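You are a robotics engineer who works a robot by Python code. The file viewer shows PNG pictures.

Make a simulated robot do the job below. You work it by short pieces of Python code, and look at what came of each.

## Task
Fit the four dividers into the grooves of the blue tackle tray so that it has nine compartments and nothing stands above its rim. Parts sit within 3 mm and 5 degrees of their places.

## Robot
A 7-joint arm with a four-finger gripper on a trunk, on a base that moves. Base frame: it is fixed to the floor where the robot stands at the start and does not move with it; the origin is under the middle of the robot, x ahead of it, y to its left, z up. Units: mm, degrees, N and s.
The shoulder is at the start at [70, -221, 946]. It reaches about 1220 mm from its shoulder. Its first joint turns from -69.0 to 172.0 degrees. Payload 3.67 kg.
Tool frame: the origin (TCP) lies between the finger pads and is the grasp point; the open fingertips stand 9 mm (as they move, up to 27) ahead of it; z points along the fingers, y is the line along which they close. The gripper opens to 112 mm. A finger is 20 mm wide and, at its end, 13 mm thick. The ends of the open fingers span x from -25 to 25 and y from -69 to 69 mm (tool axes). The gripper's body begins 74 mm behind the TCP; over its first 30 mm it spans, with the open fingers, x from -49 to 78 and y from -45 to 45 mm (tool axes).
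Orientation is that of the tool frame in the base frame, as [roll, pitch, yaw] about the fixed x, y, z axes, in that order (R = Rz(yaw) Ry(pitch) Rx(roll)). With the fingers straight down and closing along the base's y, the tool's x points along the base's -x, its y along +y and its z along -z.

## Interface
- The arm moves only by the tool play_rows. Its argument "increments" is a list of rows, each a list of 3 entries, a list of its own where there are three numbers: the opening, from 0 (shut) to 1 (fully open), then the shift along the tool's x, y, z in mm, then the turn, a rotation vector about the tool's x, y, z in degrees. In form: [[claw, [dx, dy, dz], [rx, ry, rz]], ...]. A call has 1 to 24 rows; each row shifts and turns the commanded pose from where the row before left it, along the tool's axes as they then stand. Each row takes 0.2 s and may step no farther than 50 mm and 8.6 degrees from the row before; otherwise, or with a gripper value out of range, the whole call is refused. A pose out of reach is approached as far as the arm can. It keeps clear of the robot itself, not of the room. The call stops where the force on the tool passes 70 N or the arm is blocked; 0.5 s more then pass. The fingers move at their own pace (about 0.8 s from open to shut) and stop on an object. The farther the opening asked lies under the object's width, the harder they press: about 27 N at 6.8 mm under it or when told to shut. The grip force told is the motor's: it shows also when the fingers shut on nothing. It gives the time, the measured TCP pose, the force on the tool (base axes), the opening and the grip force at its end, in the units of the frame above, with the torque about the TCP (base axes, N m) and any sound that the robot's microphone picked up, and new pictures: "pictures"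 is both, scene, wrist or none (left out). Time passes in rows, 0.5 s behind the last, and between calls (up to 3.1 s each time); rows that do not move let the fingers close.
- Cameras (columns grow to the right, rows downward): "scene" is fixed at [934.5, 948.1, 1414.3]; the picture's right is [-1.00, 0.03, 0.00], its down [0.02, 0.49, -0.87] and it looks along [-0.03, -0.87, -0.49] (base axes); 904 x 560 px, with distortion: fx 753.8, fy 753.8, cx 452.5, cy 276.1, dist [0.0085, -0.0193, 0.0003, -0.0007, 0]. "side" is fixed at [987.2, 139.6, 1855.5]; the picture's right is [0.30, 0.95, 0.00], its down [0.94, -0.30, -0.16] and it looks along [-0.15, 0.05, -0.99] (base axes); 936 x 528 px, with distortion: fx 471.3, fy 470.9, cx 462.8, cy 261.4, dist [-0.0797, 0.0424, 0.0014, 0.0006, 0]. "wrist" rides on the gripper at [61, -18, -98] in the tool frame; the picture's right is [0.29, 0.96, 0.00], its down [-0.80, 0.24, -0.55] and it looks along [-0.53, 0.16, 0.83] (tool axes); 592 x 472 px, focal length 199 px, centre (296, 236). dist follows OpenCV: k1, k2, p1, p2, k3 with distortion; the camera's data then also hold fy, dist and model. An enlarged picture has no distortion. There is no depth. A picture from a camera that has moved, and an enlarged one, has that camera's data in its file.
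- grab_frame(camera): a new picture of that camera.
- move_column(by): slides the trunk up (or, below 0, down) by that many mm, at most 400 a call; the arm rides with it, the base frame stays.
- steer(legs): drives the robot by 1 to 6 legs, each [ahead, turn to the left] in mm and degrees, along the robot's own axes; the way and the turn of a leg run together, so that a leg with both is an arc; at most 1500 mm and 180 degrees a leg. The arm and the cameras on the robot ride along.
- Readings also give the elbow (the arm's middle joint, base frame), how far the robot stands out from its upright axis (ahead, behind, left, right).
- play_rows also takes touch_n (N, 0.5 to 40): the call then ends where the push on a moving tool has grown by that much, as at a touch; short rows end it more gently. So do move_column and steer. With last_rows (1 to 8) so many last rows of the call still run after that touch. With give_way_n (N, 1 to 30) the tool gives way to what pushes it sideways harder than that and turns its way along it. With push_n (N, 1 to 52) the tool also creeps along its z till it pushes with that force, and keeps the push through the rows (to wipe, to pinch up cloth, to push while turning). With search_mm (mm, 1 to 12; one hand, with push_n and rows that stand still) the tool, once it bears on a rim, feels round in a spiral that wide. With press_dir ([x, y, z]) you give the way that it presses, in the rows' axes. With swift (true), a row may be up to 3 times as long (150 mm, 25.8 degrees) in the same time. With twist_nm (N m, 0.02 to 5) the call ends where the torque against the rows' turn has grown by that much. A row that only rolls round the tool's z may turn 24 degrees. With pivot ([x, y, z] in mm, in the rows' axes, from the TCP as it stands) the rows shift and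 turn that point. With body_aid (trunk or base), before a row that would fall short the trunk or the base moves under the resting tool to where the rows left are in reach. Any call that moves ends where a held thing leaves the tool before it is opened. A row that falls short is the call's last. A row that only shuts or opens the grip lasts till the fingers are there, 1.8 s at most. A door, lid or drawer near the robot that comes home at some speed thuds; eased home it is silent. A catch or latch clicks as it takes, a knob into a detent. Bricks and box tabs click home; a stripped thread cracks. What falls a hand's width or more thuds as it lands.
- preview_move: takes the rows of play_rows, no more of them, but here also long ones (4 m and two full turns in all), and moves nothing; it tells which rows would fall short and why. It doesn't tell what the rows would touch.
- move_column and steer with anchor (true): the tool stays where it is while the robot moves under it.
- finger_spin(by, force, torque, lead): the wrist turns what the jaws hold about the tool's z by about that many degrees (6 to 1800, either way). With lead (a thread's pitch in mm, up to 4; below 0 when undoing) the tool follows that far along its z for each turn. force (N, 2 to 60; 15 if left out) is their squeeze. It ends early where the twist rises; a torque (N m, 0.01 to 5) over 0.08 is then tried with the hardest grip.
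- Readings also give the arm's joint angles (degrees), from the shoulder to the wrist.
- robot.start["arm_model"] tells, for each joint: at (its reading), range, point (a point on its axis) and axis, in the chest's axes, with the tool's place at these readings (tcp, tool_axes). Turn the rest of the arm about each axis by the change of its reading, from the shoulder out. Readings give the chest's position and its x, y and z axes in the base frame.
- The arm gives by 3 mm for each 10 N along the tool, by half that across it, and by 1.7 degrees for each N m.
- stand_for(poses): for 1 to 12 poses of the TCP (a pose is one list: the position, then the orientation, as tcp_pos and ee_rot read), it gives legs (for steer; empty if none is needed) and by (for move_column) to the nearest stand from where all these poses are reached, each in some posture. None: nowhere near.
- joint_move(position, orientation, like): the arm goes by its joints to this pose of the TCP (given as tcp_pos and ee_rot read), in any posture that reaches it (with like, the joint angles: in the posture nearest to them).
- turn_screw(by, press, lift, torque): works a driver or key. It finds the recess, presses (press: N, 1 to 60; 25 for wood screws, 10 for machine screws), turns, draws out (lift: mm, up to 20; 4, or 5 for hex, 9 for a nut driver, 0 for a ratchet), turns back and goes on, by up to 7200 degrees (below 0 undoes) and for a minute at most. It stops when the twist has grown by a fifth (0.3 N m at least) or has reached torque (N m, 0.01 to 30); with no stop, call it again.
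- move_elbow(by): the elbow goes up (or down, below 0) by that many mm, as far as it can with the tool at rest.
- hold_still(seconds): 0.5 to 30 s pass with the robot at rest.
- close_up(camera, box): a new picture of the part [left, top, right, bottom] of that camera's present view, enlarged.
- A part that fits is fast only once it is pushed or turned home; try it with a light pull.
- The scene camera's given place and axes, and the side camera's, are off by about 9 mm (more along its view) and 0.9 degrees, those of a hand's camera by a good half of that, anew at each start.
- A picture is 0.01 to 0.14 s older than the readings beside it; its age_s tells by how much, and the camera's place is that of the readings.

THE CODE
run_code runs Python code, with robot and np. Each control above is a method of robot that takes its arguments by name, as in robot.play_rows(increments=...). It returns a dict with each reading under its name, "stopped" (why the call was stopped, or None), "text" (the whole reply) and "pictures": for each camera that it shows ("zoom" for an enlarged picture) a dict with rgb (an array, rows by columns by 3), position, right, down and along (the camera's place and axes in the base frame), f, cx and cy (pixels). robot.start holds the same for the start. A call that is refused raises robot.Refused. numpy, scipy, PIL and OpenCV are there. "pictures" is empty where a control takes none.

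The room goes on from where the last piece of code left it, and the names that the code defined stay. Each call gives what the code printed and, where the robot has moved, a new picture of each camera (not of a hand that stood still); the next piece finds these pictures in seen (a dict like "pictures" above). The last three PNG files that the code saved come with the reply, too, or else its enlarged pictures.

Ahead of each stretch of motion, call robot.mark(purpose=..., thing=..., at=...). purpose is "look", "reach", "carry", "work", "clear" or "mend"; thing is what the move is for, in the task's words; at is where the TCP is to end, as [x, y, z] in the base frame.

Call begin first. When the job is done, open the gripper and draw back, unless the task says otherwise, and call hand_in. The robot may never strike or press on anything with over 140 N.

Request:
begin()

```text
The code runs in /workdir/runs/start0.
time: 0.0
tcp_pos: [532.6, 80.0, 1170.6]
ee_rot: [-180.0, 0.0, -180.0]
ft_force: [0.4, 0.0, 0.3]
ft_torque: [0.02, 0.01, -0.01]
opening: 112.0
finger_force: 0.0
joint angles: [169.6, 6.4, 43.7, 98.3, -12.0, -78.7, 45.2]
elbow: [189.2, -255.4, 1451.6]
trunk travel left (down, up): [-394.0, 446.0]
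robot x, y, heading: [0.6, -0.9, -0.2]
stands out: [593.0, 280.0, 300.0, 335.0]
chest position: [0.7, -0.1, 946.2]
chest axes: [[1.0, 0.0, -0.0001], [0.0, 1.0, 0.0002], [0.0001, -0.0002, 1.0]]
at 0 s; pictures: scene, wrist, side
```

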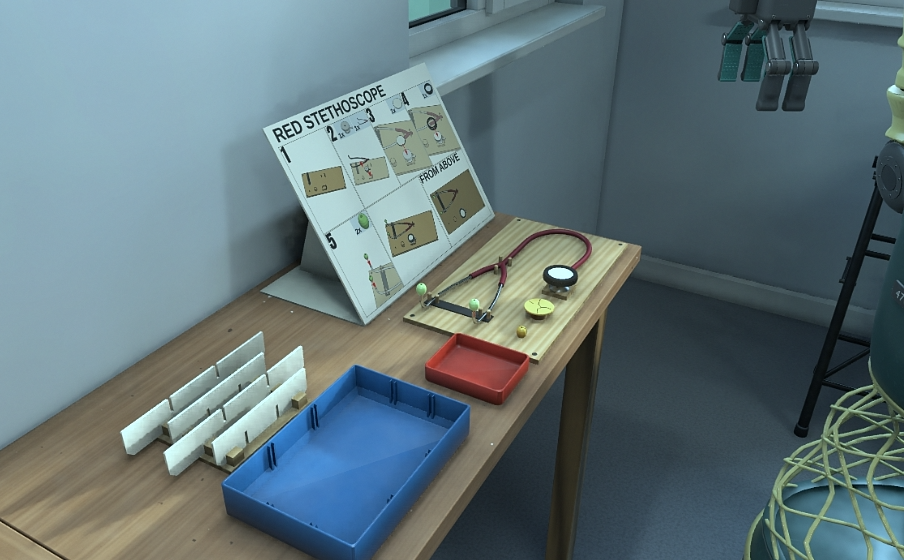

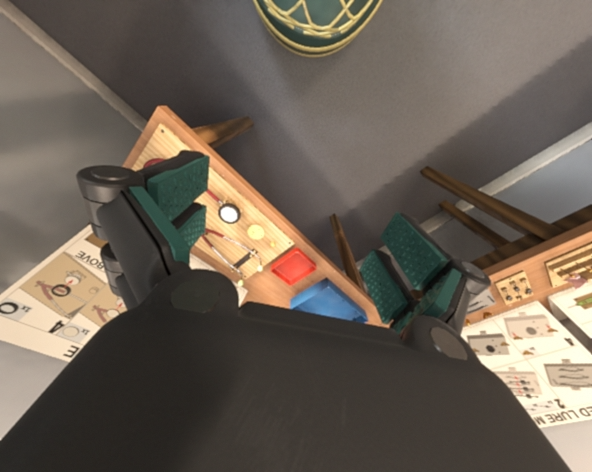

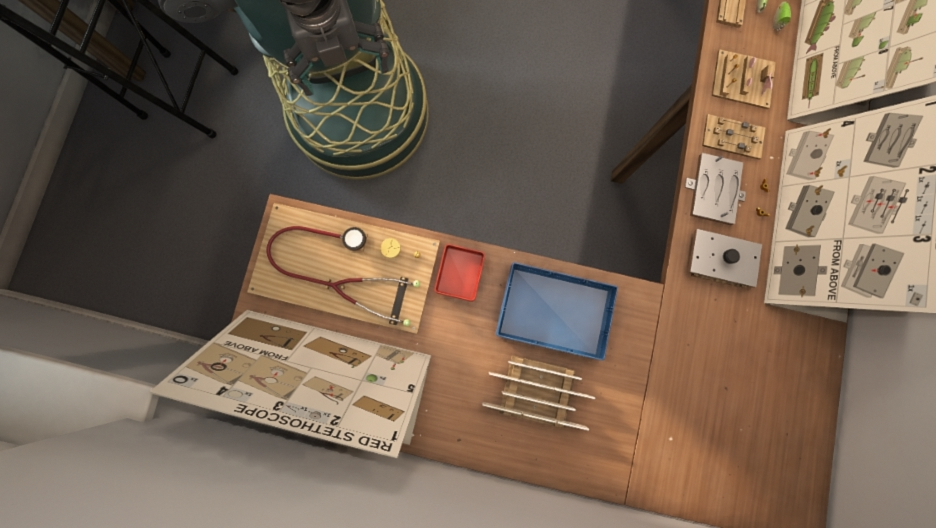

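```python
import numpy as np, cv2, json
from PIL import Image
print(robot.start.keys())
print(robot.start['arm_model'])
for k,v in robot.start['pictures'].items():
    print(k, {a:(b if a!='rgb' else b.shape) for a,b in v.items()})
z1=robot.close_up(camera='scene', box=[100,310,340,490])
z2=robot.close_up(camera='scene', box=[200,350,490,560])
z3=robot.close_up(camera='side', box=[470,250,630,445])
for z in (z1,z2,z3):
    print({a:(b if a!='rgb' else b.shape) for a,b in z['pictures']['zoom'].items()})
```

```text
dict_keys(['stopped', 'text', 'time', 'tcp_pos', 'ee_rot', 'ft_force', 'ft_torque', 'opening', 'finger_force', 'joint angles', 'elbow', 'trunk travel left (down, up)', 'robot x, y, heading', 'stands out', 'chest position', 'chest axes', 'pictures', 'arm_model'])
{'at': [169.6, 6.37, 43.74, 98.3, -11.98, -78.71, 45.19], 'range': [[-66.0, 170.0], [-23.0, 147.0], [-147.0, 147.0], [2.0, 144.0], [-164.0, 164.0], [-115.0, 115.0], [-172.0, 172.0]], 'point': [[69.9, -136.0, 0.1], [69.9, -221.3, 0.1], [97.9, -238.6, 152.6], [189.6, -253.7, 506.4], [306.1, -147.2, 511.5], [531.6, 79.9, 447.6], [531.6, 79.9, 392.6]], 'axis': [[0.0, -1.0, 0.0002], [0.9836, 0.0, -0.1805], [0.1794, -0.1107, 0.9775], [-0.6656, 0.718, 0.2034], [0.691, 0.6959, -0.1956], [0.7097, -0.7045, 0.0002], [0.0002, -0.0001, -1.0]], 'slides': [False, False, False, False, False, False, False], 'tcp': [531.7, 79.9, 226.1], 'tool_axes': [[-1.0, -0.0003, -0.0002], [-0.0003, 1.0, -0.0001], [0.0002, -0.0001, -1.0]]}
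scene {'position': array([ 934.5,  948.1, 1414.3]), 'right': array([-0.9995,  0.033 ,  0.    ]), 'down': array([ 0.0162,  0.4889, -0.8722]), 'along': array([-0.0288, -0.8717, -0.4892]), 'f': 753.8, 'cx': 452.5, 'cy': 276.1, 'fy': 753.8, 'dist': array([ 0.0085, -0.0193,  0.0003, -0.0007,  0.    ]), 'model': 'radial', 'age_s': 0.026, 'rgb': (560, 904, 3)}
wrist {'position': array([ 471. ,   60. , 1268.8]), 'right': array([-2.883e-01,  9.575e-01,  9.000e-04]), 'down': array([0.7976, 0.2396, 0.5536]), 'along': array([ 0.5299,  0.1603, -0.8328]), 'f': 199.4, 'cx': 296.0, 'cy': 236.0, 'age_s': 0.027, 'rgb': (472, 592, 3)}
side {'position': array([ 987.2,  139.6, 1855.5]), 'right': array([0.2997, 0.954 , 0.    ]), 'down': array([ 0.9425, -0.2961, -0.1553]), 'along': array([-0.1481,  0.0465, -0.9879]), 'f': 471.3, 'cx': 462.8, 'cy': 261.4, 'fy': 470.9, 'dist': array([-0.0797,  0.0424,  0.0014,  0.0006,  0.    ]), 'model': 'radial', 'age_s': 0.033, 'rgb': (528, 936, 3)}
{'position': array([ 934.5,  948.1, 1414.3]), 'right': array([-0.9995,  0.033 ,  0.    ]), 'down': array([ 0.0162,  0.4889, -0.8722]), 'along': array([-0.0288, -0.8717, -0.4892]), 'f': 2364.3, 'cx': 1179.8, 'cy': -106.1, 'age_s': 0.026, 'rgb': (564, 904, 3)}
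{'position': array([ 934.5,  948.1, 1414.3]), 'right': array([-0.9995,  0.033 ,  0.    ]), 'down': array([ 0.0162,  0.4889, -0.8722]), 'along': array([-0.0288, -0.8717, -0.4892]), 'f': 2027.3, 'cx': 740.4, 'cy': -198.5, 'age_s': 0.026, 'rgb': (564, 904, 3)}
{'position': array([ 987.2,  139.6, 1855.5]), 'right': array([0.2997, 0.954 , 0.    ]), 'down': array([ 0.9425, -0.2961, -0.1553]), 'along': array([-0.1481,  0.0465, -0.9879]), 'f': 1248.1, 'cx': 233.0, 'cy': 30.6, 'age_s': 0.033, 'rgb': (526, 936, 3)}
at 0 s; pictures: 002_zoom.png, 003_zoom.png, 004_zoom.png
```

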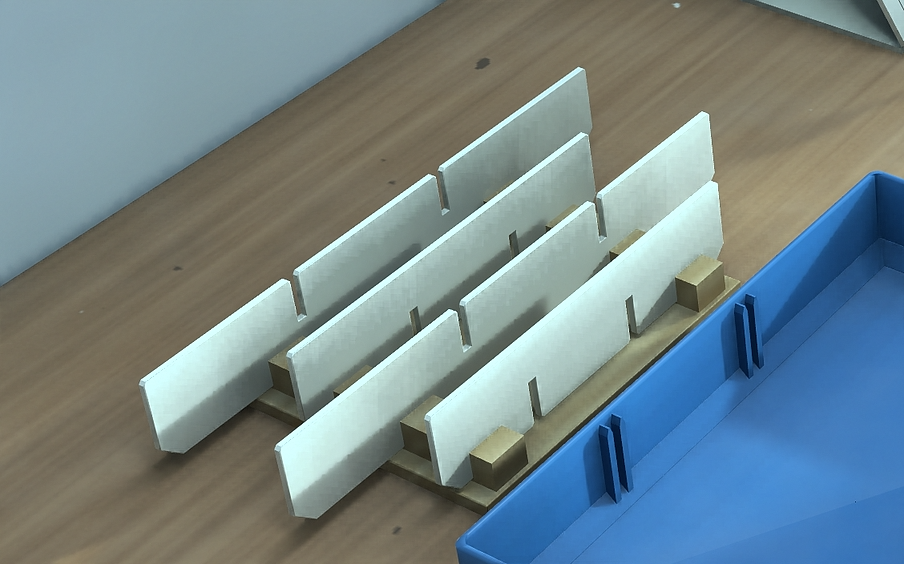

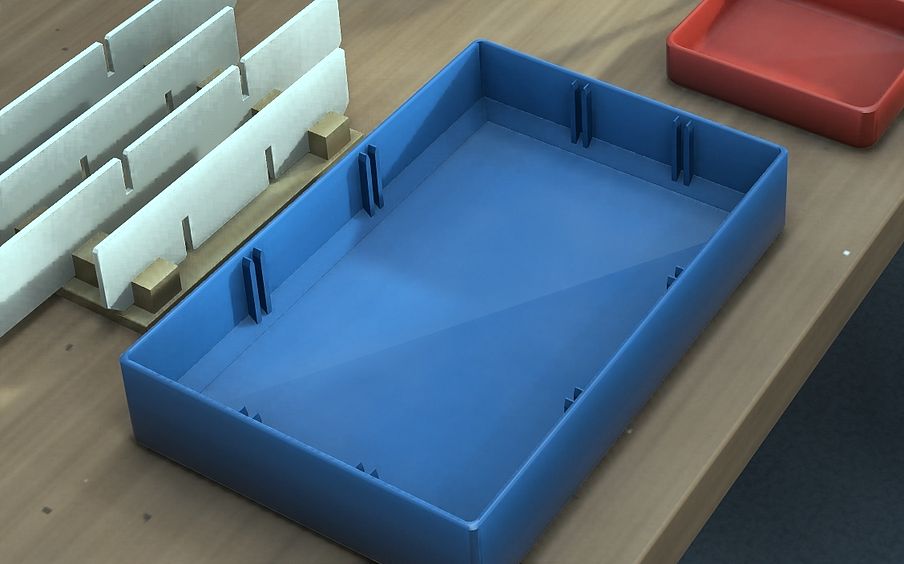

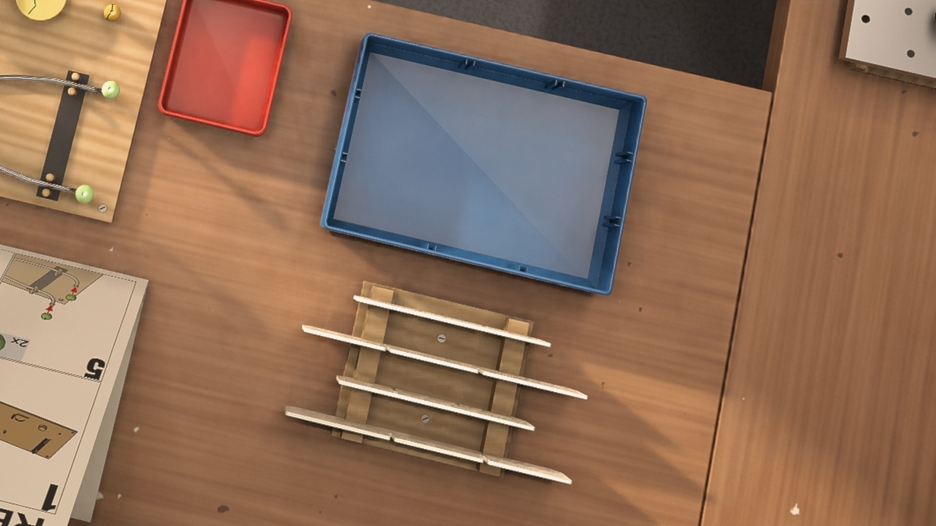

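```python
def cam_of(p): return {a:b for a,b in p.items() if a!='rgb'}
Z={}
def zoom(cam,box,name):
    z=robot.close_up(camera=cam, box=list(box))['pictures']['zoom']
    Z[name]=z
    print(name,z['f'],z['cx'],z['cy'],z['rgb'].shape)
    return z
zoom('side',[480,255,636,343],'sd1')
zoom('side',[480,290,636,378],'sd2')
zoom('side',[462,348,618,436],'sd3')
```

```text
sd1 2783.0 -100.0 38.6 (526, 936, 3)
sd2 2767.1 -97.5 -168.1 (526, 936, 3)
sd3 2733.3 13.1 -503.6 (526, 936, 3)
at 0 s; pictures: 005_zoom.png, 006_zoom.png, 007_zoom.png
```

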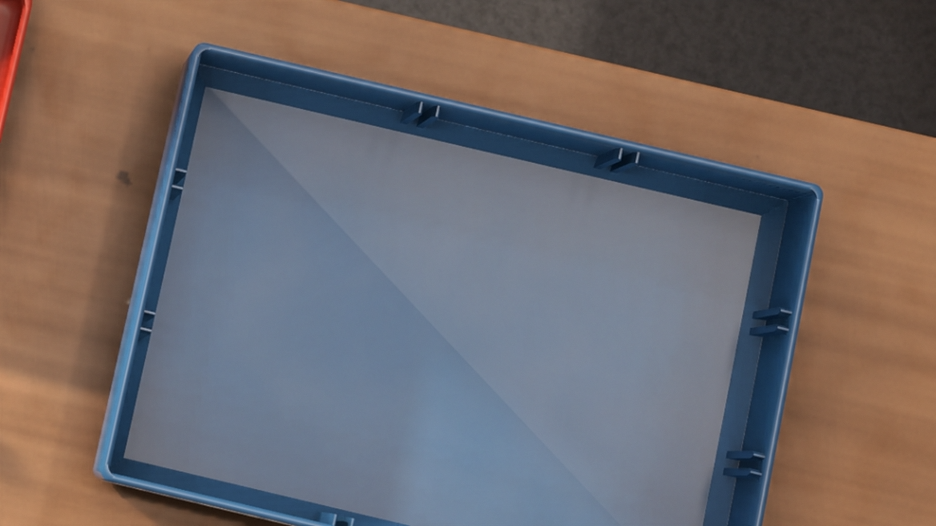

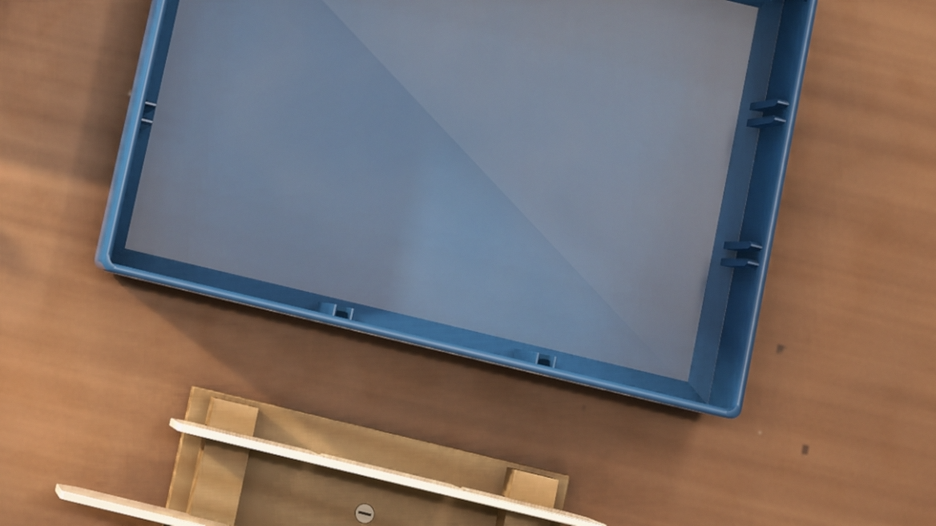

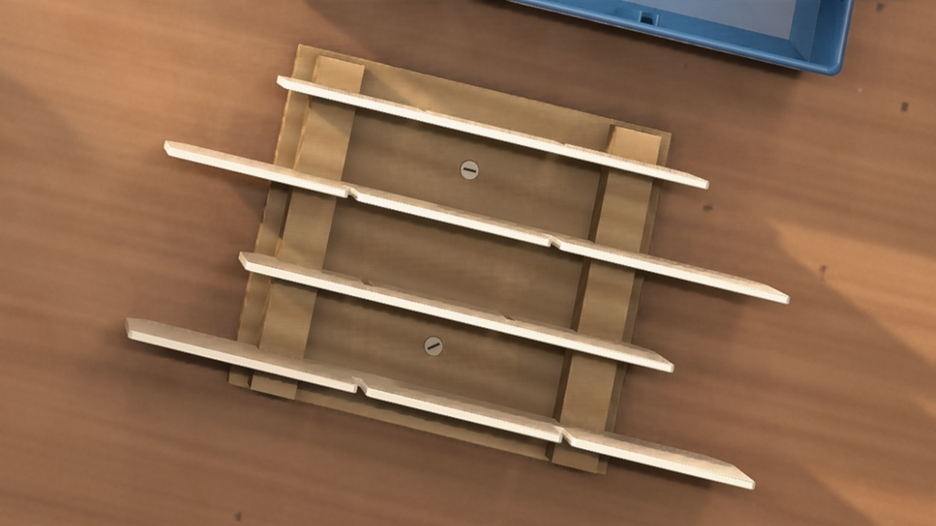

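```python
zoom('scene',[110,390,260,483],'sc1')
zoom('scene',[185,325,335,418],'sc2')
zoom('scene',[330,355,480,448],'sc3')
```

```text
sc1 4553.9 2065.0 -685.4 (564, 904, 3)
sc2 4551.4 1612.6 -293.3 (564, 904, 3)
sc3 4546.4 738.2 -473.9 (564, 904, 3)
at 0 s; pictures: 008_zoom.png, 009_zoom.png, 010_zoom.png
```

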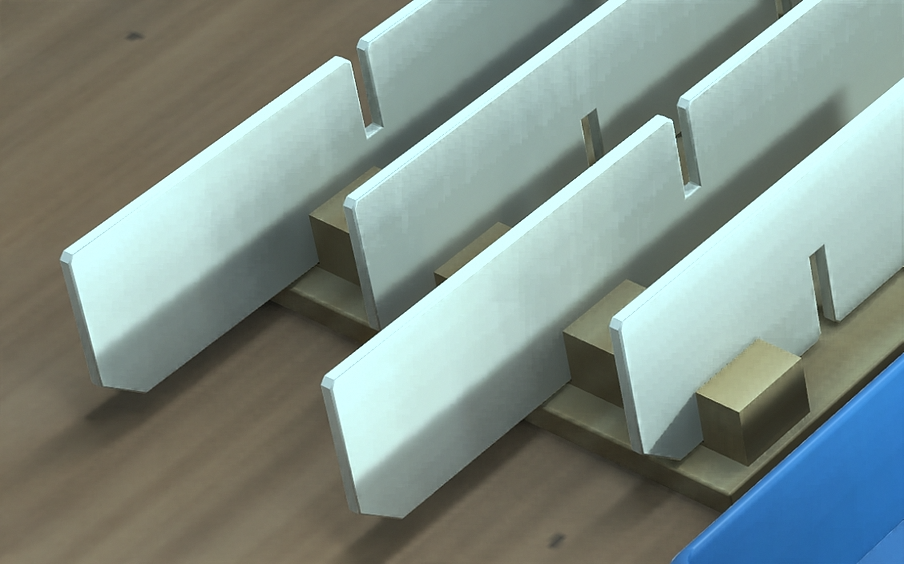

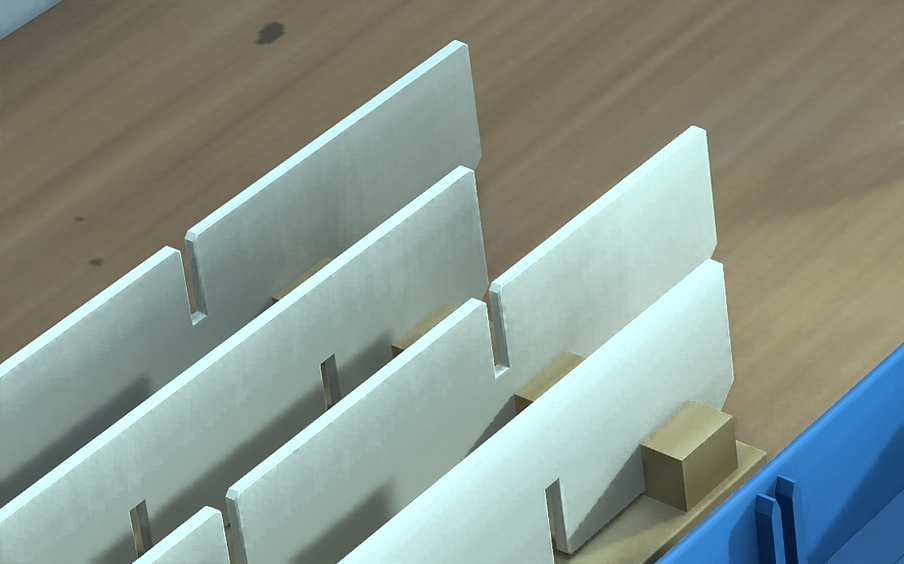

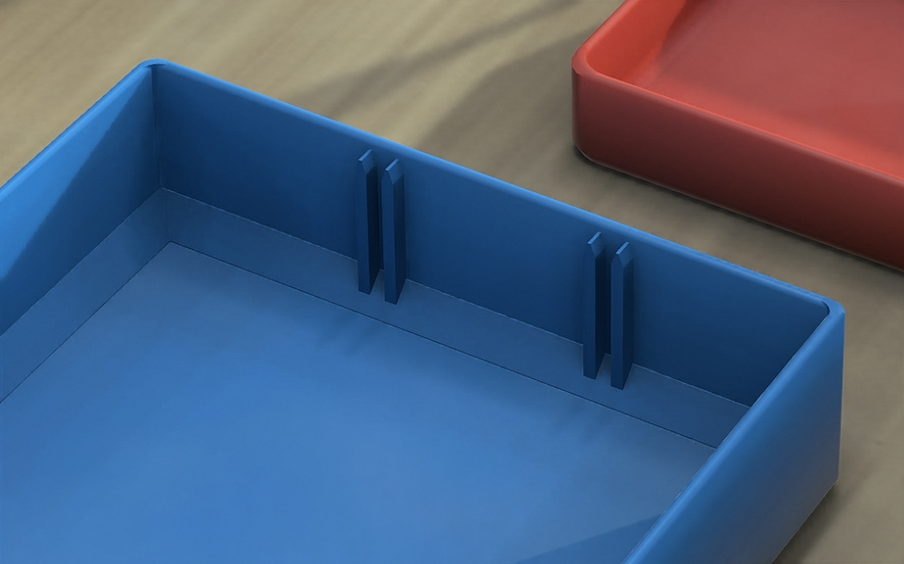

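```python
zoom('scene',[210,398,360,491],'sc4')
zoom('scene',[215,467,365,560],'sc5')
zoom('scene',[330,455,480,548],'sc6')
```

```text
sc4 4548.9 1461.0 -732.8 (564, 904, 3)
sc5 4551.4 1431.0 -1149.1 (564, 904, 3)
sc6 4546.4 737.7 -1076.2 (564, 904, 3)
at 0 s; pictures: 011_zoom.png, 012_zoom.png, 013_zoom.png
```

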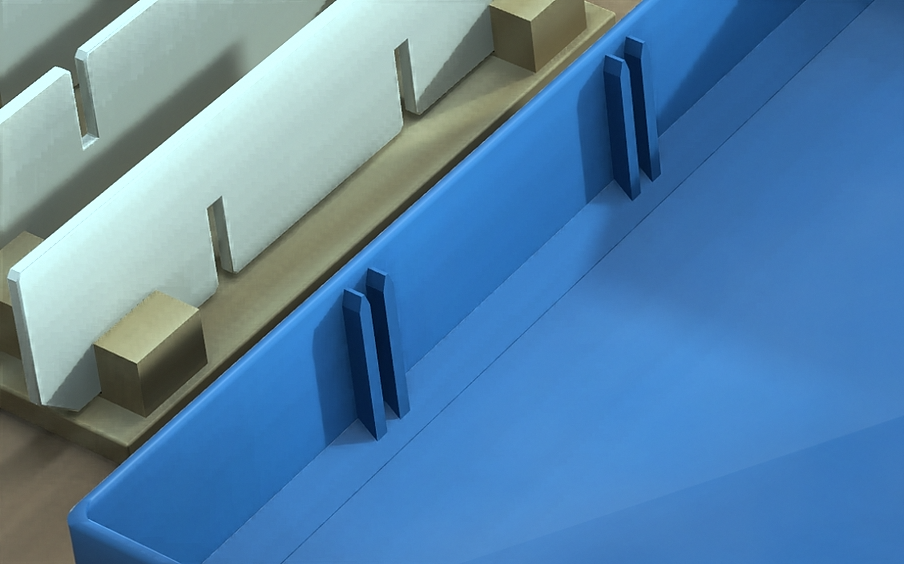

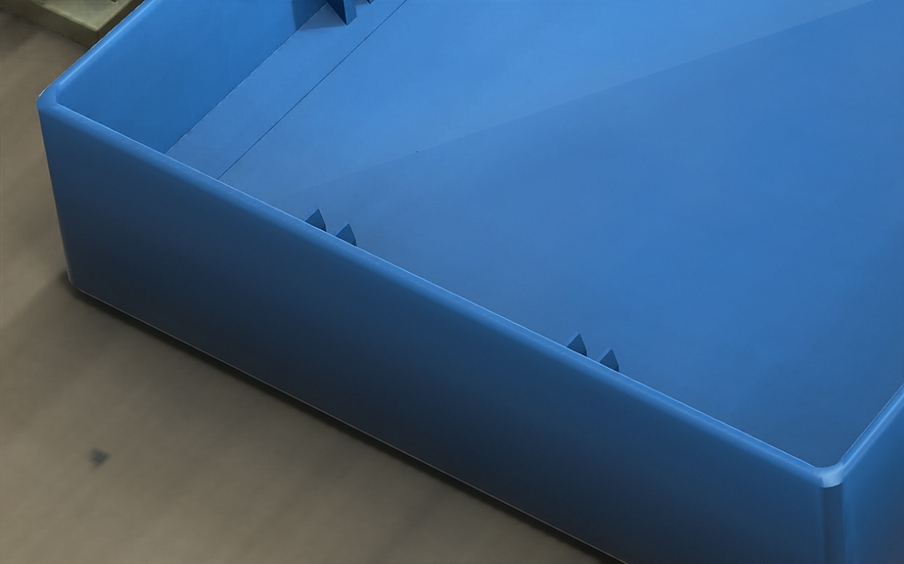

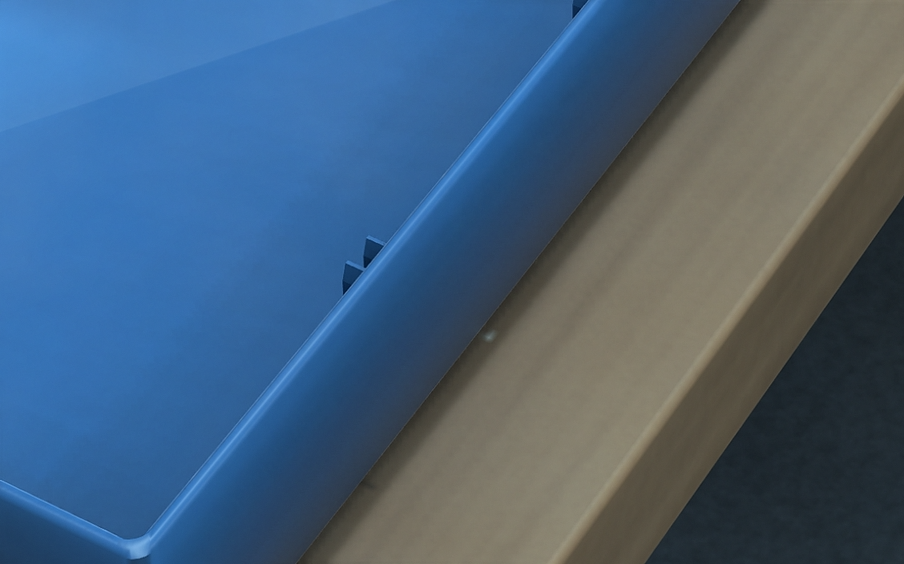

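```python
from scipy.spatial.transform import Rotation as Rot
from scipy.optimize import least_squares
np.set_printoptions(precision=2,suppress=True,linewidth=160)
def Rc(c):
    M=np.array([c['right'],c['down'],c['along']],float).T
    u,s,vt=np.linalg.svd(M); return u@vt
def ray(c,px):
    d=Rc(c)@np.array([(px[0]-c['cx'])/c['f'],(px[1]-c['cy'])/c['f'],1.]); return np.array(c['position'],float),d/np.linalg.norm(d)
def tri(obs):
    A=np.zeros((3,3));b=np.zeros(3);rs=[]
    for n,px in obs:
        o,d=ray(Z[n],px);P=np.eye(3)-np.outer(d,d);A+=P;b+=P@o;rs.append((o,P))
    X=np.linalg.solve(A,b);return X,[np.linalg.norm(P@(X-o)) for o,P in rs]
OBS={'A':[('sd1',(203,48)),('sc3',(836,306))],'B':[('sd1',(103,472)),('sc3',(153,63))],'C':[('sd1',(819,190)),('sc5',(830,476))],'D':[('sd2',(734,411)),('sc5',(48,100))],
'S1a':[('sd3',(279,82)),('sc2',(716,261))],'S1b':[('sd3',(708,185)),('sc1',(618,320))],
'L1a':[('sd3',(166,150)),('sc2',(699,128))],'L1b':[('sd3',(788,300)),('sc1',(330,378))],
'S2a':[('sd3',(243,264)),('sc2',(466,168))],'S2b':[('sd3',(672,368)),('sc1',(351,199))],
'L2a':[('sd3',(128,333)),('sc2',(461,42))],'L2b':[('sd3',(753,486)),('sc1',(67,253))]}
P={}
for k,o in OBS.items():
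    P[k],r=tri(o);print(k,P[k],np.array(r))
for a,b in [('A','C'),('B','D'),('A','B'),('C','D'),('S1a','S1b'),('L1a','L1b'),('S2a','S2b'),('L2a','L2b')]:
    d=P[b]-P[a];print(a,b,np.linalg.norm(d),np.degrees(np.arctan2(d[1],d[0])),(P[a]+P[b])/2)
zoom('scene',[690,0,880,119],'g1')
zoom('side',[240,0,430,107],'g2')
zoom('wrist',[250,230,400,350],'w0')
```

```text
A [885.5  287.27 879.21] [9.18 9.18]
B [1016.7   208.16  879.24] [9.76 9.76]
C [998.24 479.03 879.73] [9.03 9.03]
D [1129.36  400.83  880.95] [9.32 9.32]
S1a [1076.64  213.59  880.22] [10.29 10.29]
S1b [1152.93  344.82  882.88] [9.05 9.05]
L1a [1086.51  168.68  881.12] [10. 10.]
L1b [1197.46  358.36  883.3 ] [9.06 9.06]
S2a [1131.18  182.53  881.6 ] [10.18 10.18]
S2b [1207.02  312.64  883.45] [9.33 9.33]
L2a [1140.78  137.48  882.45] [9.88 9.88]
L2b [1251.72  326.21  883.91] [9.32 9.32]
A C 222.44825592387542 59.54847300173543 [941.87 383.15 879.47]
B D 223.19749583103697 59.683503941267496 [1073.03  304.49  880.09]
A B 153.2012632022219 -31.090152940069427 [951.1  247.71 879.22]
C D 152.67362952799533 -30.813624162957584 [1063.8   439.93  880.34]
S1a S1b 151.8234188581849 59.82964882123114 [1114.79  279.21  881.55]
L1a L1b 219.7550881479718 59.673811007207554 [1141.99  263.52  882.21]
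S2a S2b 150.61473170589412 59.76309722789619 [1169.1   247.59  882.53]
L2a L2b 218.9293764745842 59.55210523702753 [1196.25  231.85  883.18]
g1 3561.8 -1121.0 1306.4 (564, 904, 3)
g2 2152.6 1070.6 1238.5 (526, 936, 3)
w0 784.5 181.9 23.6 (472, 592, 3)
at 0 s; pictures: 014_zoom.png, 015_zoom.png, 016_zoom.png
```

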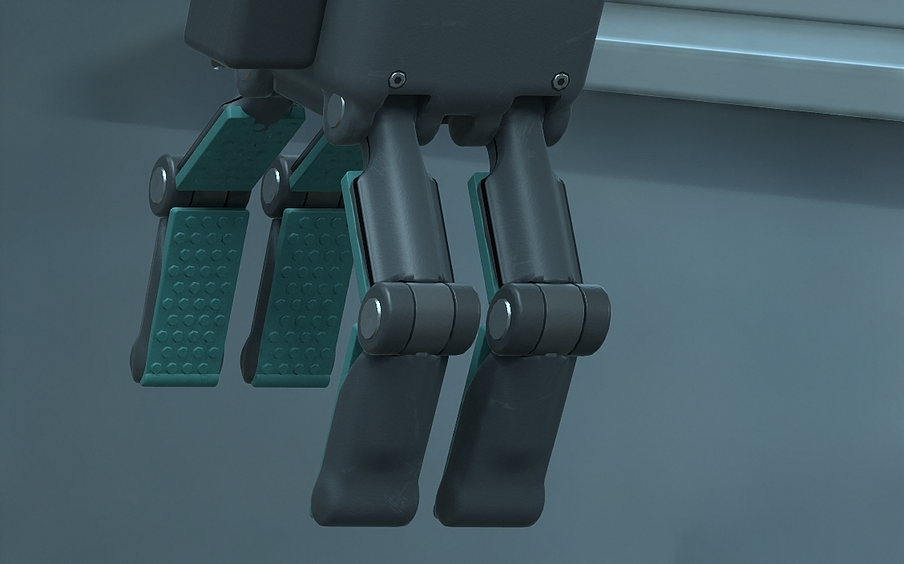

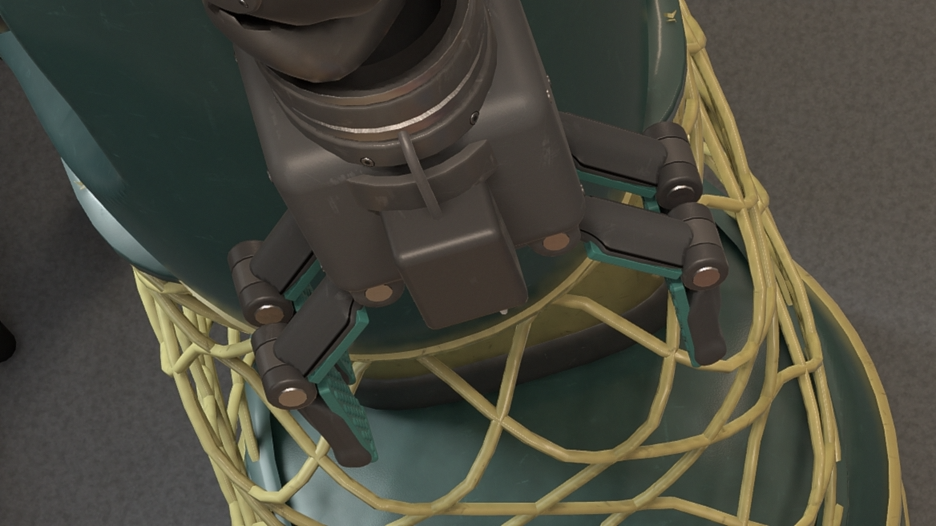

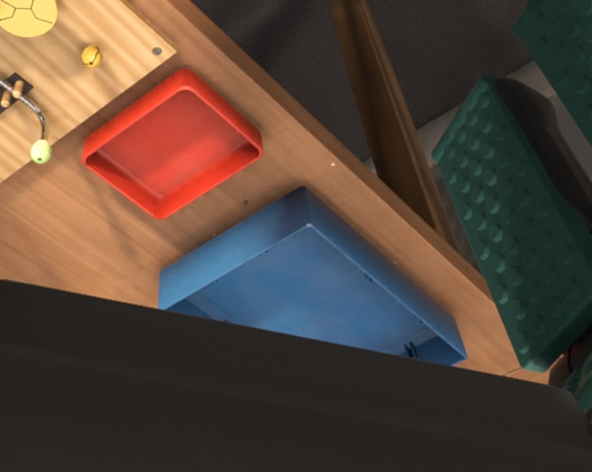

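```python
zoom('scene',[395,280,545,373],'sc7')
zoom('scene',[495,205,645,298],'sc8')
zoom('scene',[180,265,330,358],'sc9')
```

```text
sc7 4544.0 346.4 -21.7 (564, 904, 3)
sc8 4541.6 -256.0 430.3 (564, 904, 3)
sc9 4553.9 1643.4 68.3 (564, 904, 3)
at 0 s; pictures: 017_zoom.png, 018_zoom.png, 019_zoom.png
```

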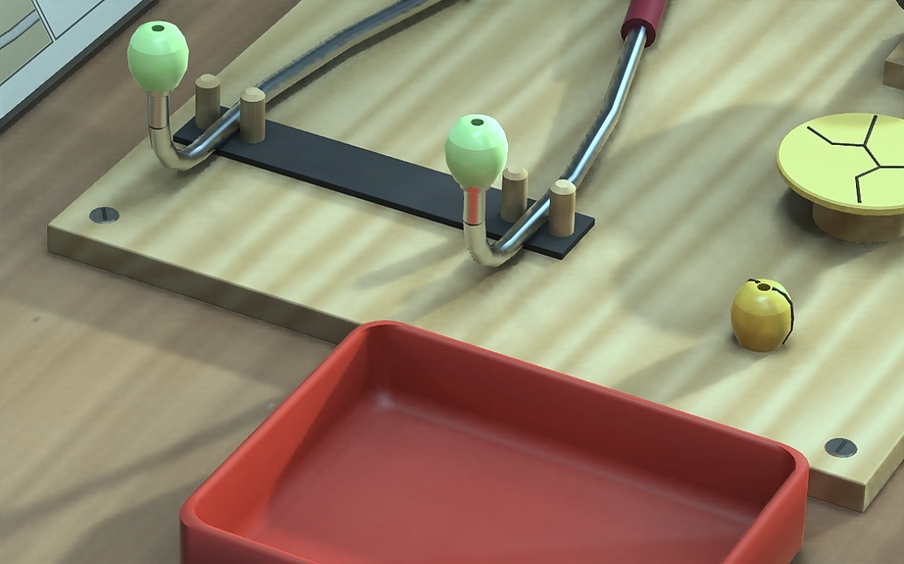

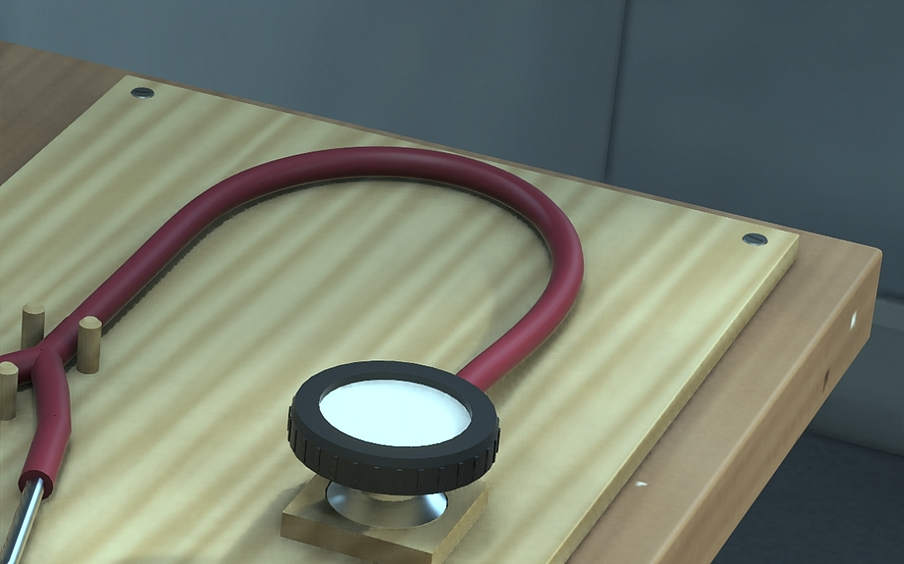

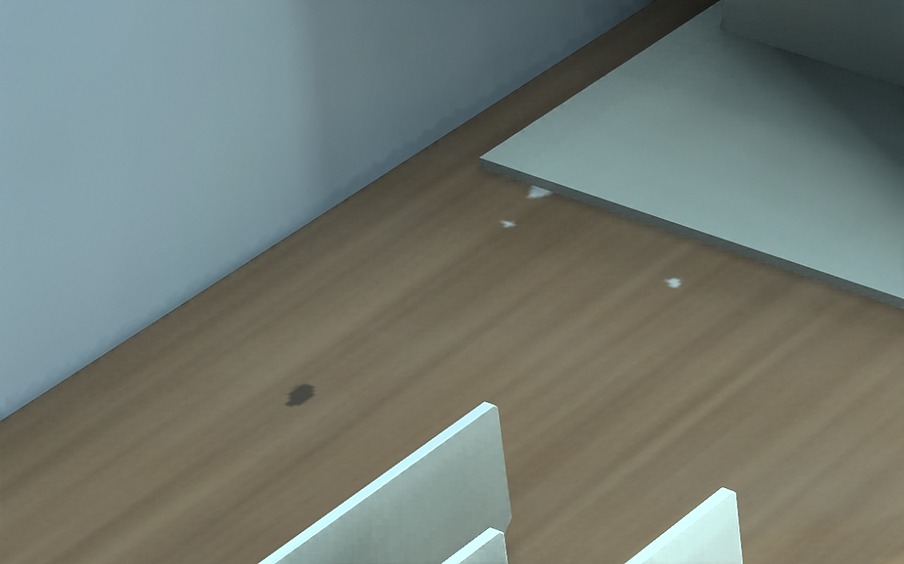

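```python
zoom('side',[370,228,526,316],'sd4')
zoom('side',[225,185,425,305],'sd5')
zoom('side',[370,305,620,455],'sd6')
```

```text
sd4 2801.7 556.8 199.4 (526, 936, 3)
sd5 2021.0 1070.0 335.6 (526, 936, 3)
sd6 1613.9 355.3 -149.5 (526, 936, 3)
at 0 s; pictures: 020_zoom.png, 021_zoom.png, 022_zoom.png
```

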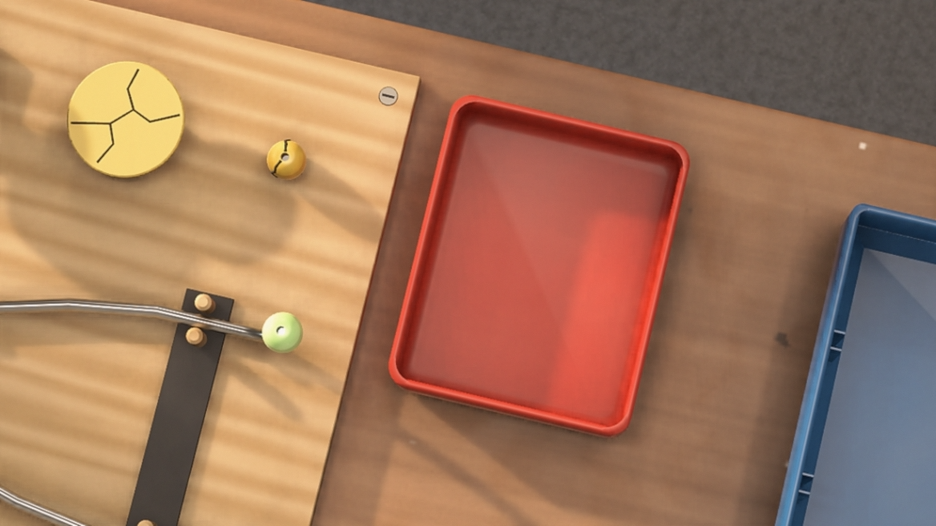

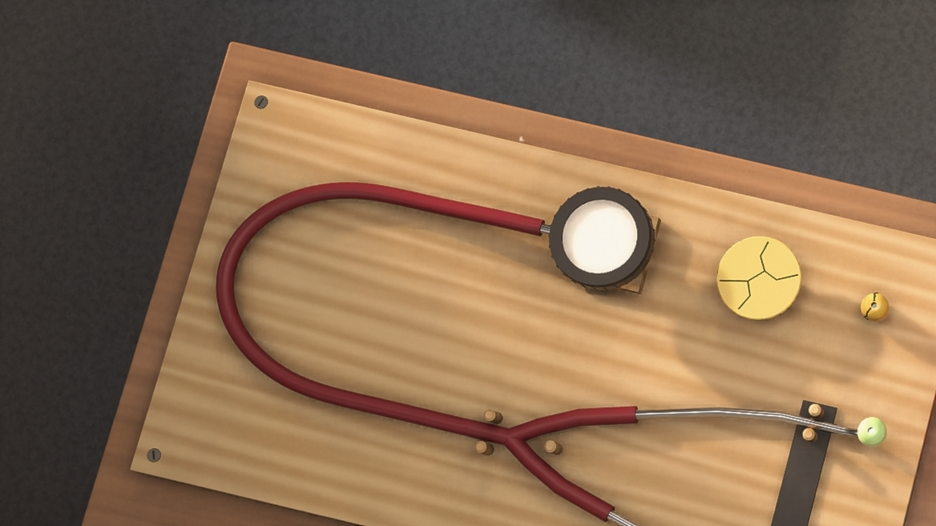

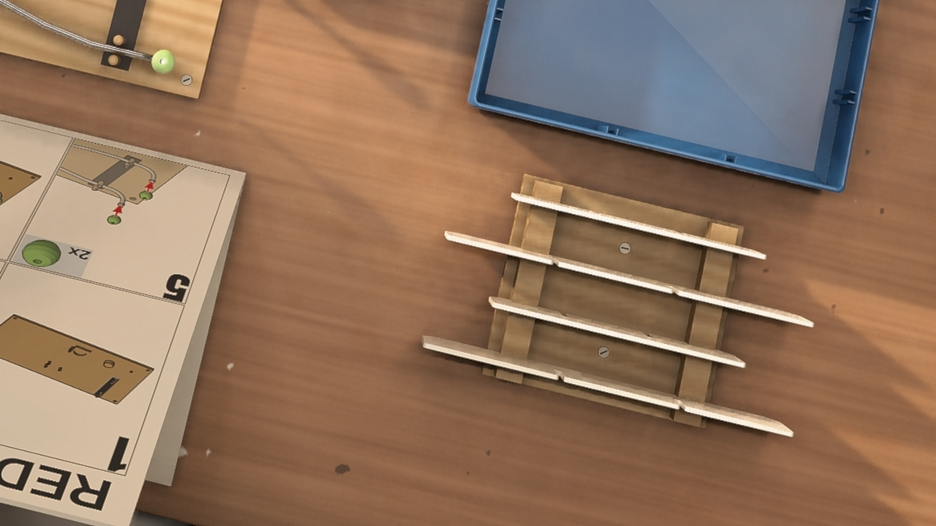

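```python
zoom('wrist',[205,190,325,286],'w1')
zoom('wrist',[130,95,250,191],'w2')
poses=[[1196,232,890,180,0,-120.4],[1196,232,990,180,0,-120.4],[1115,279,890,180,0,-120.4],[985,357,885,180,0,-120.4],[1030,331,885,180,0,-120.4],[990,312,885,180,0,149.6],[1026,376,885,180,0,149.6]]
r=robot.stand_for(poses=poses);print(r)
def onz(c,px,z):
    o,d=ray(c,px);return o+d*(z-o[2])/d[2]
sd=robot.start['pictures']['side']
def undist(c,px):
    K=np.array([[c['f'],0,c['cx']],[0,c['fy'],c['cy']],[0,0,1]])
    p=cv2.undistortPoints(np.array([[px]],float),K,np.array(c['dist']))[0,0]
    return (p[0]*c['f']+c['cx'],p[1]*c['f']+c['cy'])
for n,px,z in [('tcorner',(270,195),840),('tinner',(663,283),840),('t2',(708,0),840),('leg',(613,180),0),('base',(365,179),0)]:
    print(n,onz(sd,undist(sd,px),z))
w=robot.start['pictures']['wrist']
for px in [(250,122),(335,216),(423,170),(440,205),(310,56)]:
    print(px,onz(w,px,0))
```

```text
w1 980.6 448.4 226.2 (472, 592, 3)
w2 980.6 817.2 693.2 (472, 592, 3)
{'stopped': None, 'text': 'legs: [[0.0, 31.0], [437.3, 0.0], [0.0, -31.0]]\nby: 0.0', 'legs': [[0.0, 31.0], [437.3, 0.0], [0.0, -31.0]], 'by': 0.0, 'pictures': {}}
tcorner [ 558.4  -183.51  840.  ]
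tinner [1012.04  591.95  840.  ]
t2 [388.99 965.16 840.  ]
leg [569.24 922.41   0.  ]
base [259.26 -54.74   0.  ]
(250, 122) [ 625.97 -158.08    0.  ]
(335, 216) [1033.15  522.24    0.  ]
(423, 170) [573.8  923.24   0.  ]
(440, 205) [ 744.17 1185.59    0.  ]
(310, 56) [270.71  70.71   0.  ]
at 0 s; pictures: scene, wrist, side, 023_zoom.png, 024_zoom.png
```

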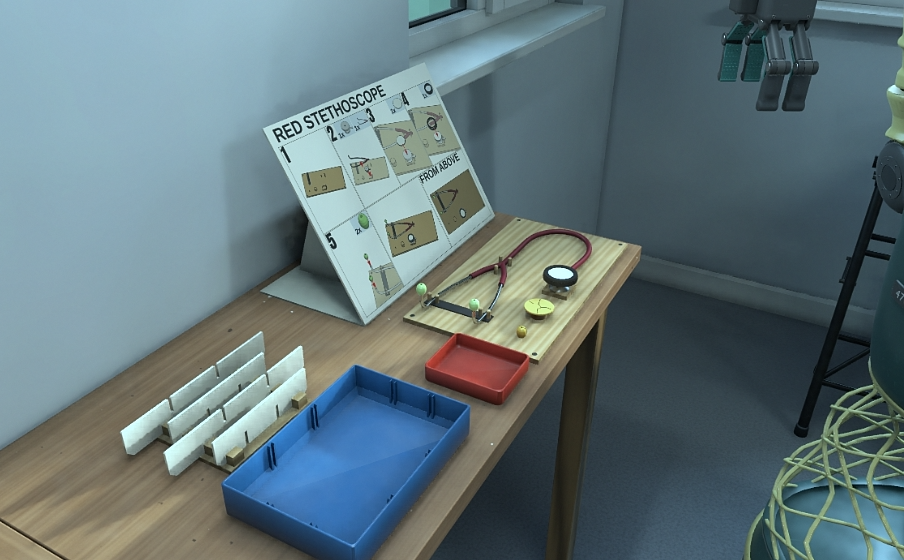

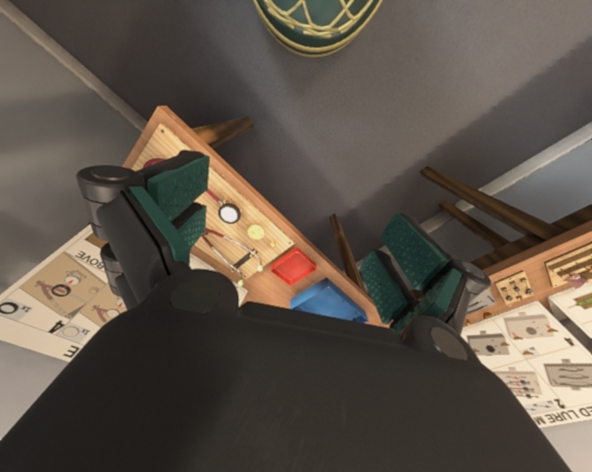

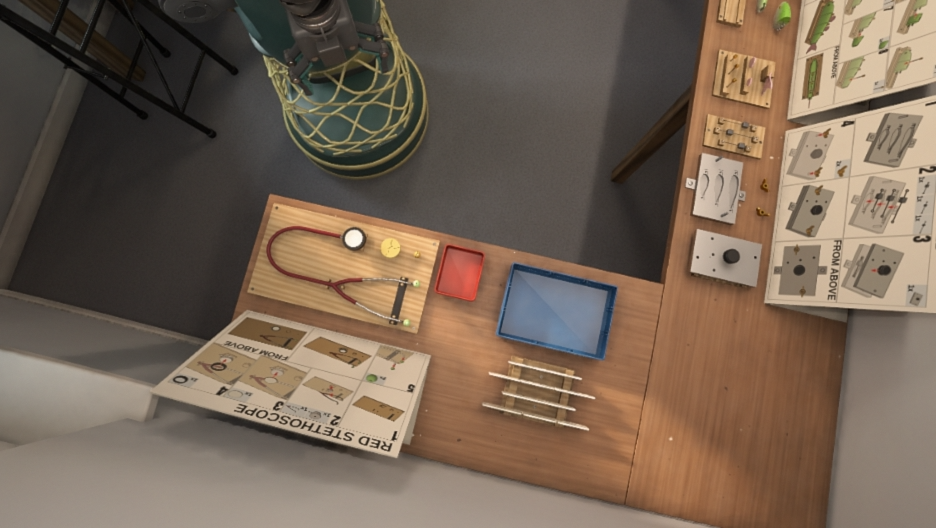

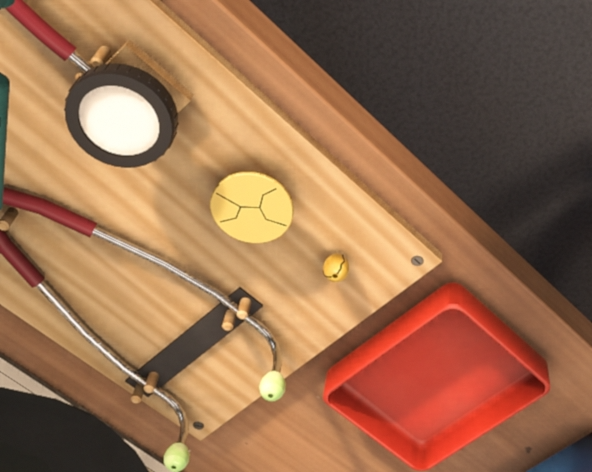

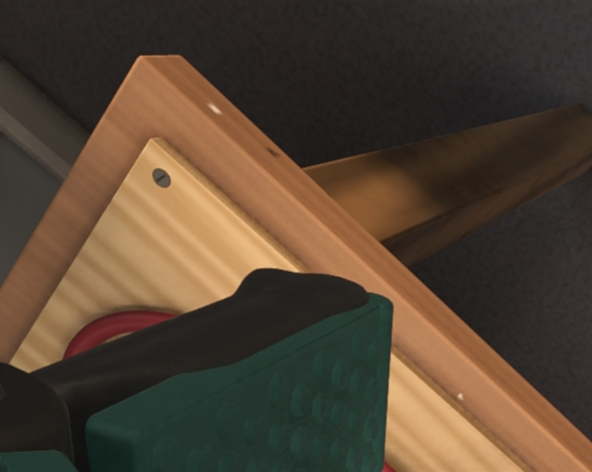

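```python
Z['z2']=z2['pictures']['zoom']
def refine(n,px,r=12):
    im=Z[n]['rgb'].astype(float);x,y=int(round(px[0])),int(round(px[1]))
    x0,y0=max(0,x-r),max(0,y-r);p=im[y0:y+r+1,x0:x+r+1]
    bg=np.median(np.concatenate([p[0],p[-1],p[:,0],p[:,-1]]),axis=0)
    d=cv2.GaussianBlur(np.linalg.norm(p-bg,axis=2),(0,0),0.8)
    m=(d>0.45*np.percentile(d[max(0,y-y0-3):y-y0+4,max(0,x-x0-3):x-x0+4],80)).astype(np.uint8)
    k,l,st,ce=cv2.connectedComponentsWithStats(m);i=l[y-y0,x-x0]
    if i==0:return px
    q=ce[i]+[x0,y0]
    return tuple(q) if np.linalg.norm(q-px)<2.5 else px
SOBS={
'scr1':[('sc7',(841,447)),('sd4',(388,96)),('w1',(417,261))],
'scr2':[('sc7',(104.5,214.5)),('sd6',(186.5,80)),('w1',(198.5,425.5))],
'scr3':[('sc8',(755,238.5)),('sd5',(261,102)),('w2',(161.5,178))],
'scr4':[('sc8',(142.5,92)),('sd5',(153.5,455))],
'ear1':[('sc7',(477,122)),('sd4',(280.5,330)),('w1',(271,392))],
'ear2':[('sc7',(158,28)),('sd6',(161.5,61.5)),('w1',(174,466))],
'yel':[('sc7',(764,287)),('sd4',(284.5,157)),('w1',(334,273))],
'cr1':[('sc7',(866,146)),('sd4',(111,124)),('w1',(241,207))],
'cr2':[('sc7',(880,167)),('sd4',(133,110)),('w1',(260,207.5))],
't1':[('sc8',(641,484)),('sd5',(521,139.5)),('w2',(460.5,396))],
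't2':[('sc9',(300,395)),('sd6',(342.5,469)),('sc2',(270,33))],
't3':[('sc9',(673,283)),('sd6',(230,366))],
't4':[('sc9',(507,223.5)),('sd6',(208.5,452))],
't5':[('sd4',(862.5,146)),('w0',(333,164)),('z2',(847,253))],
't6':[('sc5',(98,458)),('sd2',(780,349))],
't7':[('sc1',(556,541)),('sd2',(805,450)),('sd3',(904,106))]}
for k in SOBS:
    if k[0]=='t':
        SOBS[k]=[(n,refine(n,np.array(p,float),22)) for n,p in SOBS[k]]
SIG={k:0.7 for k in SOBS}
for k in OBS: SOBS[k]=OBS[k];SIG[k]=2.0
CAMOF={}
def camname(n):
    p=np.array(Z[n]['position'])
    if np.linalg.norm(p-[934.5,948.1,1414.3])<1:return 'scene'
    if np.linalg.norm(p-[987.2,139.6,1855.5])<1:return 'side'
    return 'wrist'
COR={'scene':np.zeros(6),'side':np.zeros(6),'wrist':np.zeros(6)}
_RC={}
def campose(n,cor=None):
    cor=cor or COR;c=Z[n]
    if n not in _RC or _RC[n][2] is not c:_RC[n]=(Rc(c),camname(n),c)
    R0,cn,_=_RC[n];e=cor[cn]
    return np.array(c['position'])+R0@e[:3],R0@Rot.from_rotvec(np.radians(e[3:])).as_matrix()
def proj(n,X,cor=None):
    o,R=campose(n,cor);q=(np.asarray(X,float)-o)@R;c=Z[n]
    return q[...,:2]/q[...,2:]*c['f']+[c['cx'],c['cy']]
def cray(n,px):
    o,R=campose(n);c=Z[n];d=R@np.array([(px[0]-c['cx'])/c['f'],(px[1]-c['cy'])/c['f'],1]);return o,d/np.linalg.norm(d)
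def conz(n,px,z):
    o,d=cray(n,px);return o+d*(z-o[2])/d[2]
def ctri(obs):
    A=np.zeros((3,3));b=np.zeros(3);rs=[]
    for n,px in obs:
        o,d=cray(n,px);Pm=np.eye(3)-np.outer(d,d);A+=Pm;b+=Pm@o;rs.append((o,Pm))
    X=np.linalg.solve(A,b);return X,np.array([np.linalg.norm(Pm@(X-o)) for o,Pm in rs])
T0=np.array([532.3,80,1171.3]);R0t=np.diag([-1.,1,-1])
KOBS=[('g1',(141,386),T0+R0t@[-25,-56,9],5),('g1',(329,386),T0+R0t@[25,-56,9],5),('g2',(377,461),T0+R0t@[-25,-56,9],5),('g2',(694,367),T0+R0t@[-25,56,9],5)]
def ba():
    keys=list(SOBS);x0=np.concatenate([COR['scene'],COR['side'],COR['wrist']]+[ctri(SOBS[k])[0] for k in keys])
    def res(x):
        cor={'scene':x[:6],'side':x[6:12],'wrist':x[12:18]};X=dict(zip(keys,x[18:].reshape(-1,3)));r=[]
        s=np.array([5,5,8,.55,.55,.55]);r+=[cor['scene']/s,cor['side']/s,cor['wrist']/s/.55]
        for k in keys:
            for n,p in SOBS[k]:r.append((proj(n,X[k],cor)-p)/SIG[k])
        for n,p,Xk,sg in KOBS:r.append((proj(n,Xk,cor)-p)/sg)
        for g in ([k for k in keys if k[0]=='t'],['scr1','scr2','scr3','scr4']):
            z=np.array([X[k][2] for k in g]);r.append((z-z.mean())/0.1)
        return np.concatenate(r)
    s=least_squares(res,x0,loss='soft_l1');x=s.x
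    COR.update({'scene':x[:6],'side':x[6:12],'wrist':x[12:18]});return dict(zip(keys,x[18:].reshape(-1,3))),s
P,s=ba();print(COR,s.cost)
for k in P:print(k,P[k],[np.round(proj(n,P[k])-p,1).tolist() for n,p in SOBS[k]])
for n,p,Xk,sg in KOBS:print(n,proj(n,Xk)-p)
C=np.linalg.inv(s.jac.T@s.jac);print(np.sqrt(np.diag(C))[-3:])
```

```text
{'scene': array([ 1.81,  6.16,  4.03, -0.16,  0.85, -0.62]), 'side': array([ 1.46,  2.54,  4.78, -0.18, -0.39,  0.34]), 'wrist': array([-0.4 ,  3.14, -5.55,  0.22, -0.19, -0.13])} 550.3099067576402
scr1 [780.89 133.16 827.65] [[-0.0, -0.4], [0.4, -0.1], [0.1, -0.1]]
scr2 [943.33  35.7  827.67] [[-0.3, -0.2], [-0.0, -0.4], [0.2, -0.5]]
scr3 [ 590.65 -184.37  827.68] [[0.3, 0.2], [0.1, 0.9], [-0.1, -0.0]]
scr4 [ 753.23 -282.22  827.68] [[0.1, 0.2], [-0.1, 0.2]]
ear1 [858.61  72.8  875.06] [[0.2, 0.3], [-0.3, -0.0], [-0.1, 2.7]]
ear2 [930.42  29.45 875.04] [[-0.1, -0.0], [0.0, -0.4], [-0.1, -0.1]]
yel [793.55  90.03 841.27] [[-0.1, 0.3], [-1.1, -0.3], [0.3, 1.6]]
cr1 [762.77  33.68 843.97] [[-1.0, -0.1], [-0.2, -1.1], [0.5, -0.4]]
cr2 [760.54  42.86 843.78] [[-0.2, -0.1], [0.2, -0.3], [-0.2, -0.3]]
t1 [648.66 -61.53 819.33] [[0.2, -0.0], [0.1, 0.2], [-0.2, 0.1]]
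t2 [1197.07   57.46  819.31] [[0.1, -0.1], [0.4, -0.0], [-0.0, -0.2]]
t3 [1118.33    9.92  819.32] [[0.1, -0.1], [0.2, 0.1]]
t4 [1162.8   -17.9   819.32] [[0.0, -0.1], [0.1, 0.1]]
t5 [851.31 296.22 819.31] [[0.7, 0.2], [-0.5, -0.1], [0.5, -0.5]]
t6 [1116.05  429.77  819.28] [[0.1, -0.4], [3.5, -0.0]]
t7 [1148.27  411.79  819.45] [[-0.2, 296.4], [-36.9, 0.1], [-36.3, -0.1]]
A [878.31 281.9  863.4 ] [[-0.4, -1.3], [-0.6, 0.1]]
B [1010.83  200.62  861.5 ] [[0.4, 1.0], [0.6, -0.0]]
C [993.77 474.01 862.18] [[-0.1, -0.1], [-0.1, 0.0]]
D [1126.31  393.98  861.87] [[0.5, 1.1], [0.5, 0.0]]
S1a [1072.03  205.3   861.59] [[0.9, 3.7], [1.3, 0.0]]
S1b [1149.57  337.3   863.67] [[-0.4, -0.7], [-0.4, -0.0]]
L1a [1081.42  159.98  862.41] [[0.6, 1.6], [0.9, 0.0]]
L1b [1194.88  350.54  863.5 ] [[-0.3, -0.5], [-0.3, -0.0]]
S2a [1126.95  173.48  862.35] [[0.9, 2.5], [1.2, 0.0]]
S2b [1204.35  304.33  863.57] [[-0.0, -0.0], [-0.0, -0.0]]
L2a [1136.16  127.87  863.01] [[0.3, 0.6], [0.4, 0.0]]
L2b [1249.83  317.62  863.46] [[-0.0, -0.1], [-0.0, -0.0]]
g1 [ 1.11 -1.29]
g1 [-0.98 -0.19]
g2 [2.85 0.38]
g2 [-1.18  1.07]
[4.68 3.6  2.69]
at 0 s; pictures: none, as the robot has not moved
```

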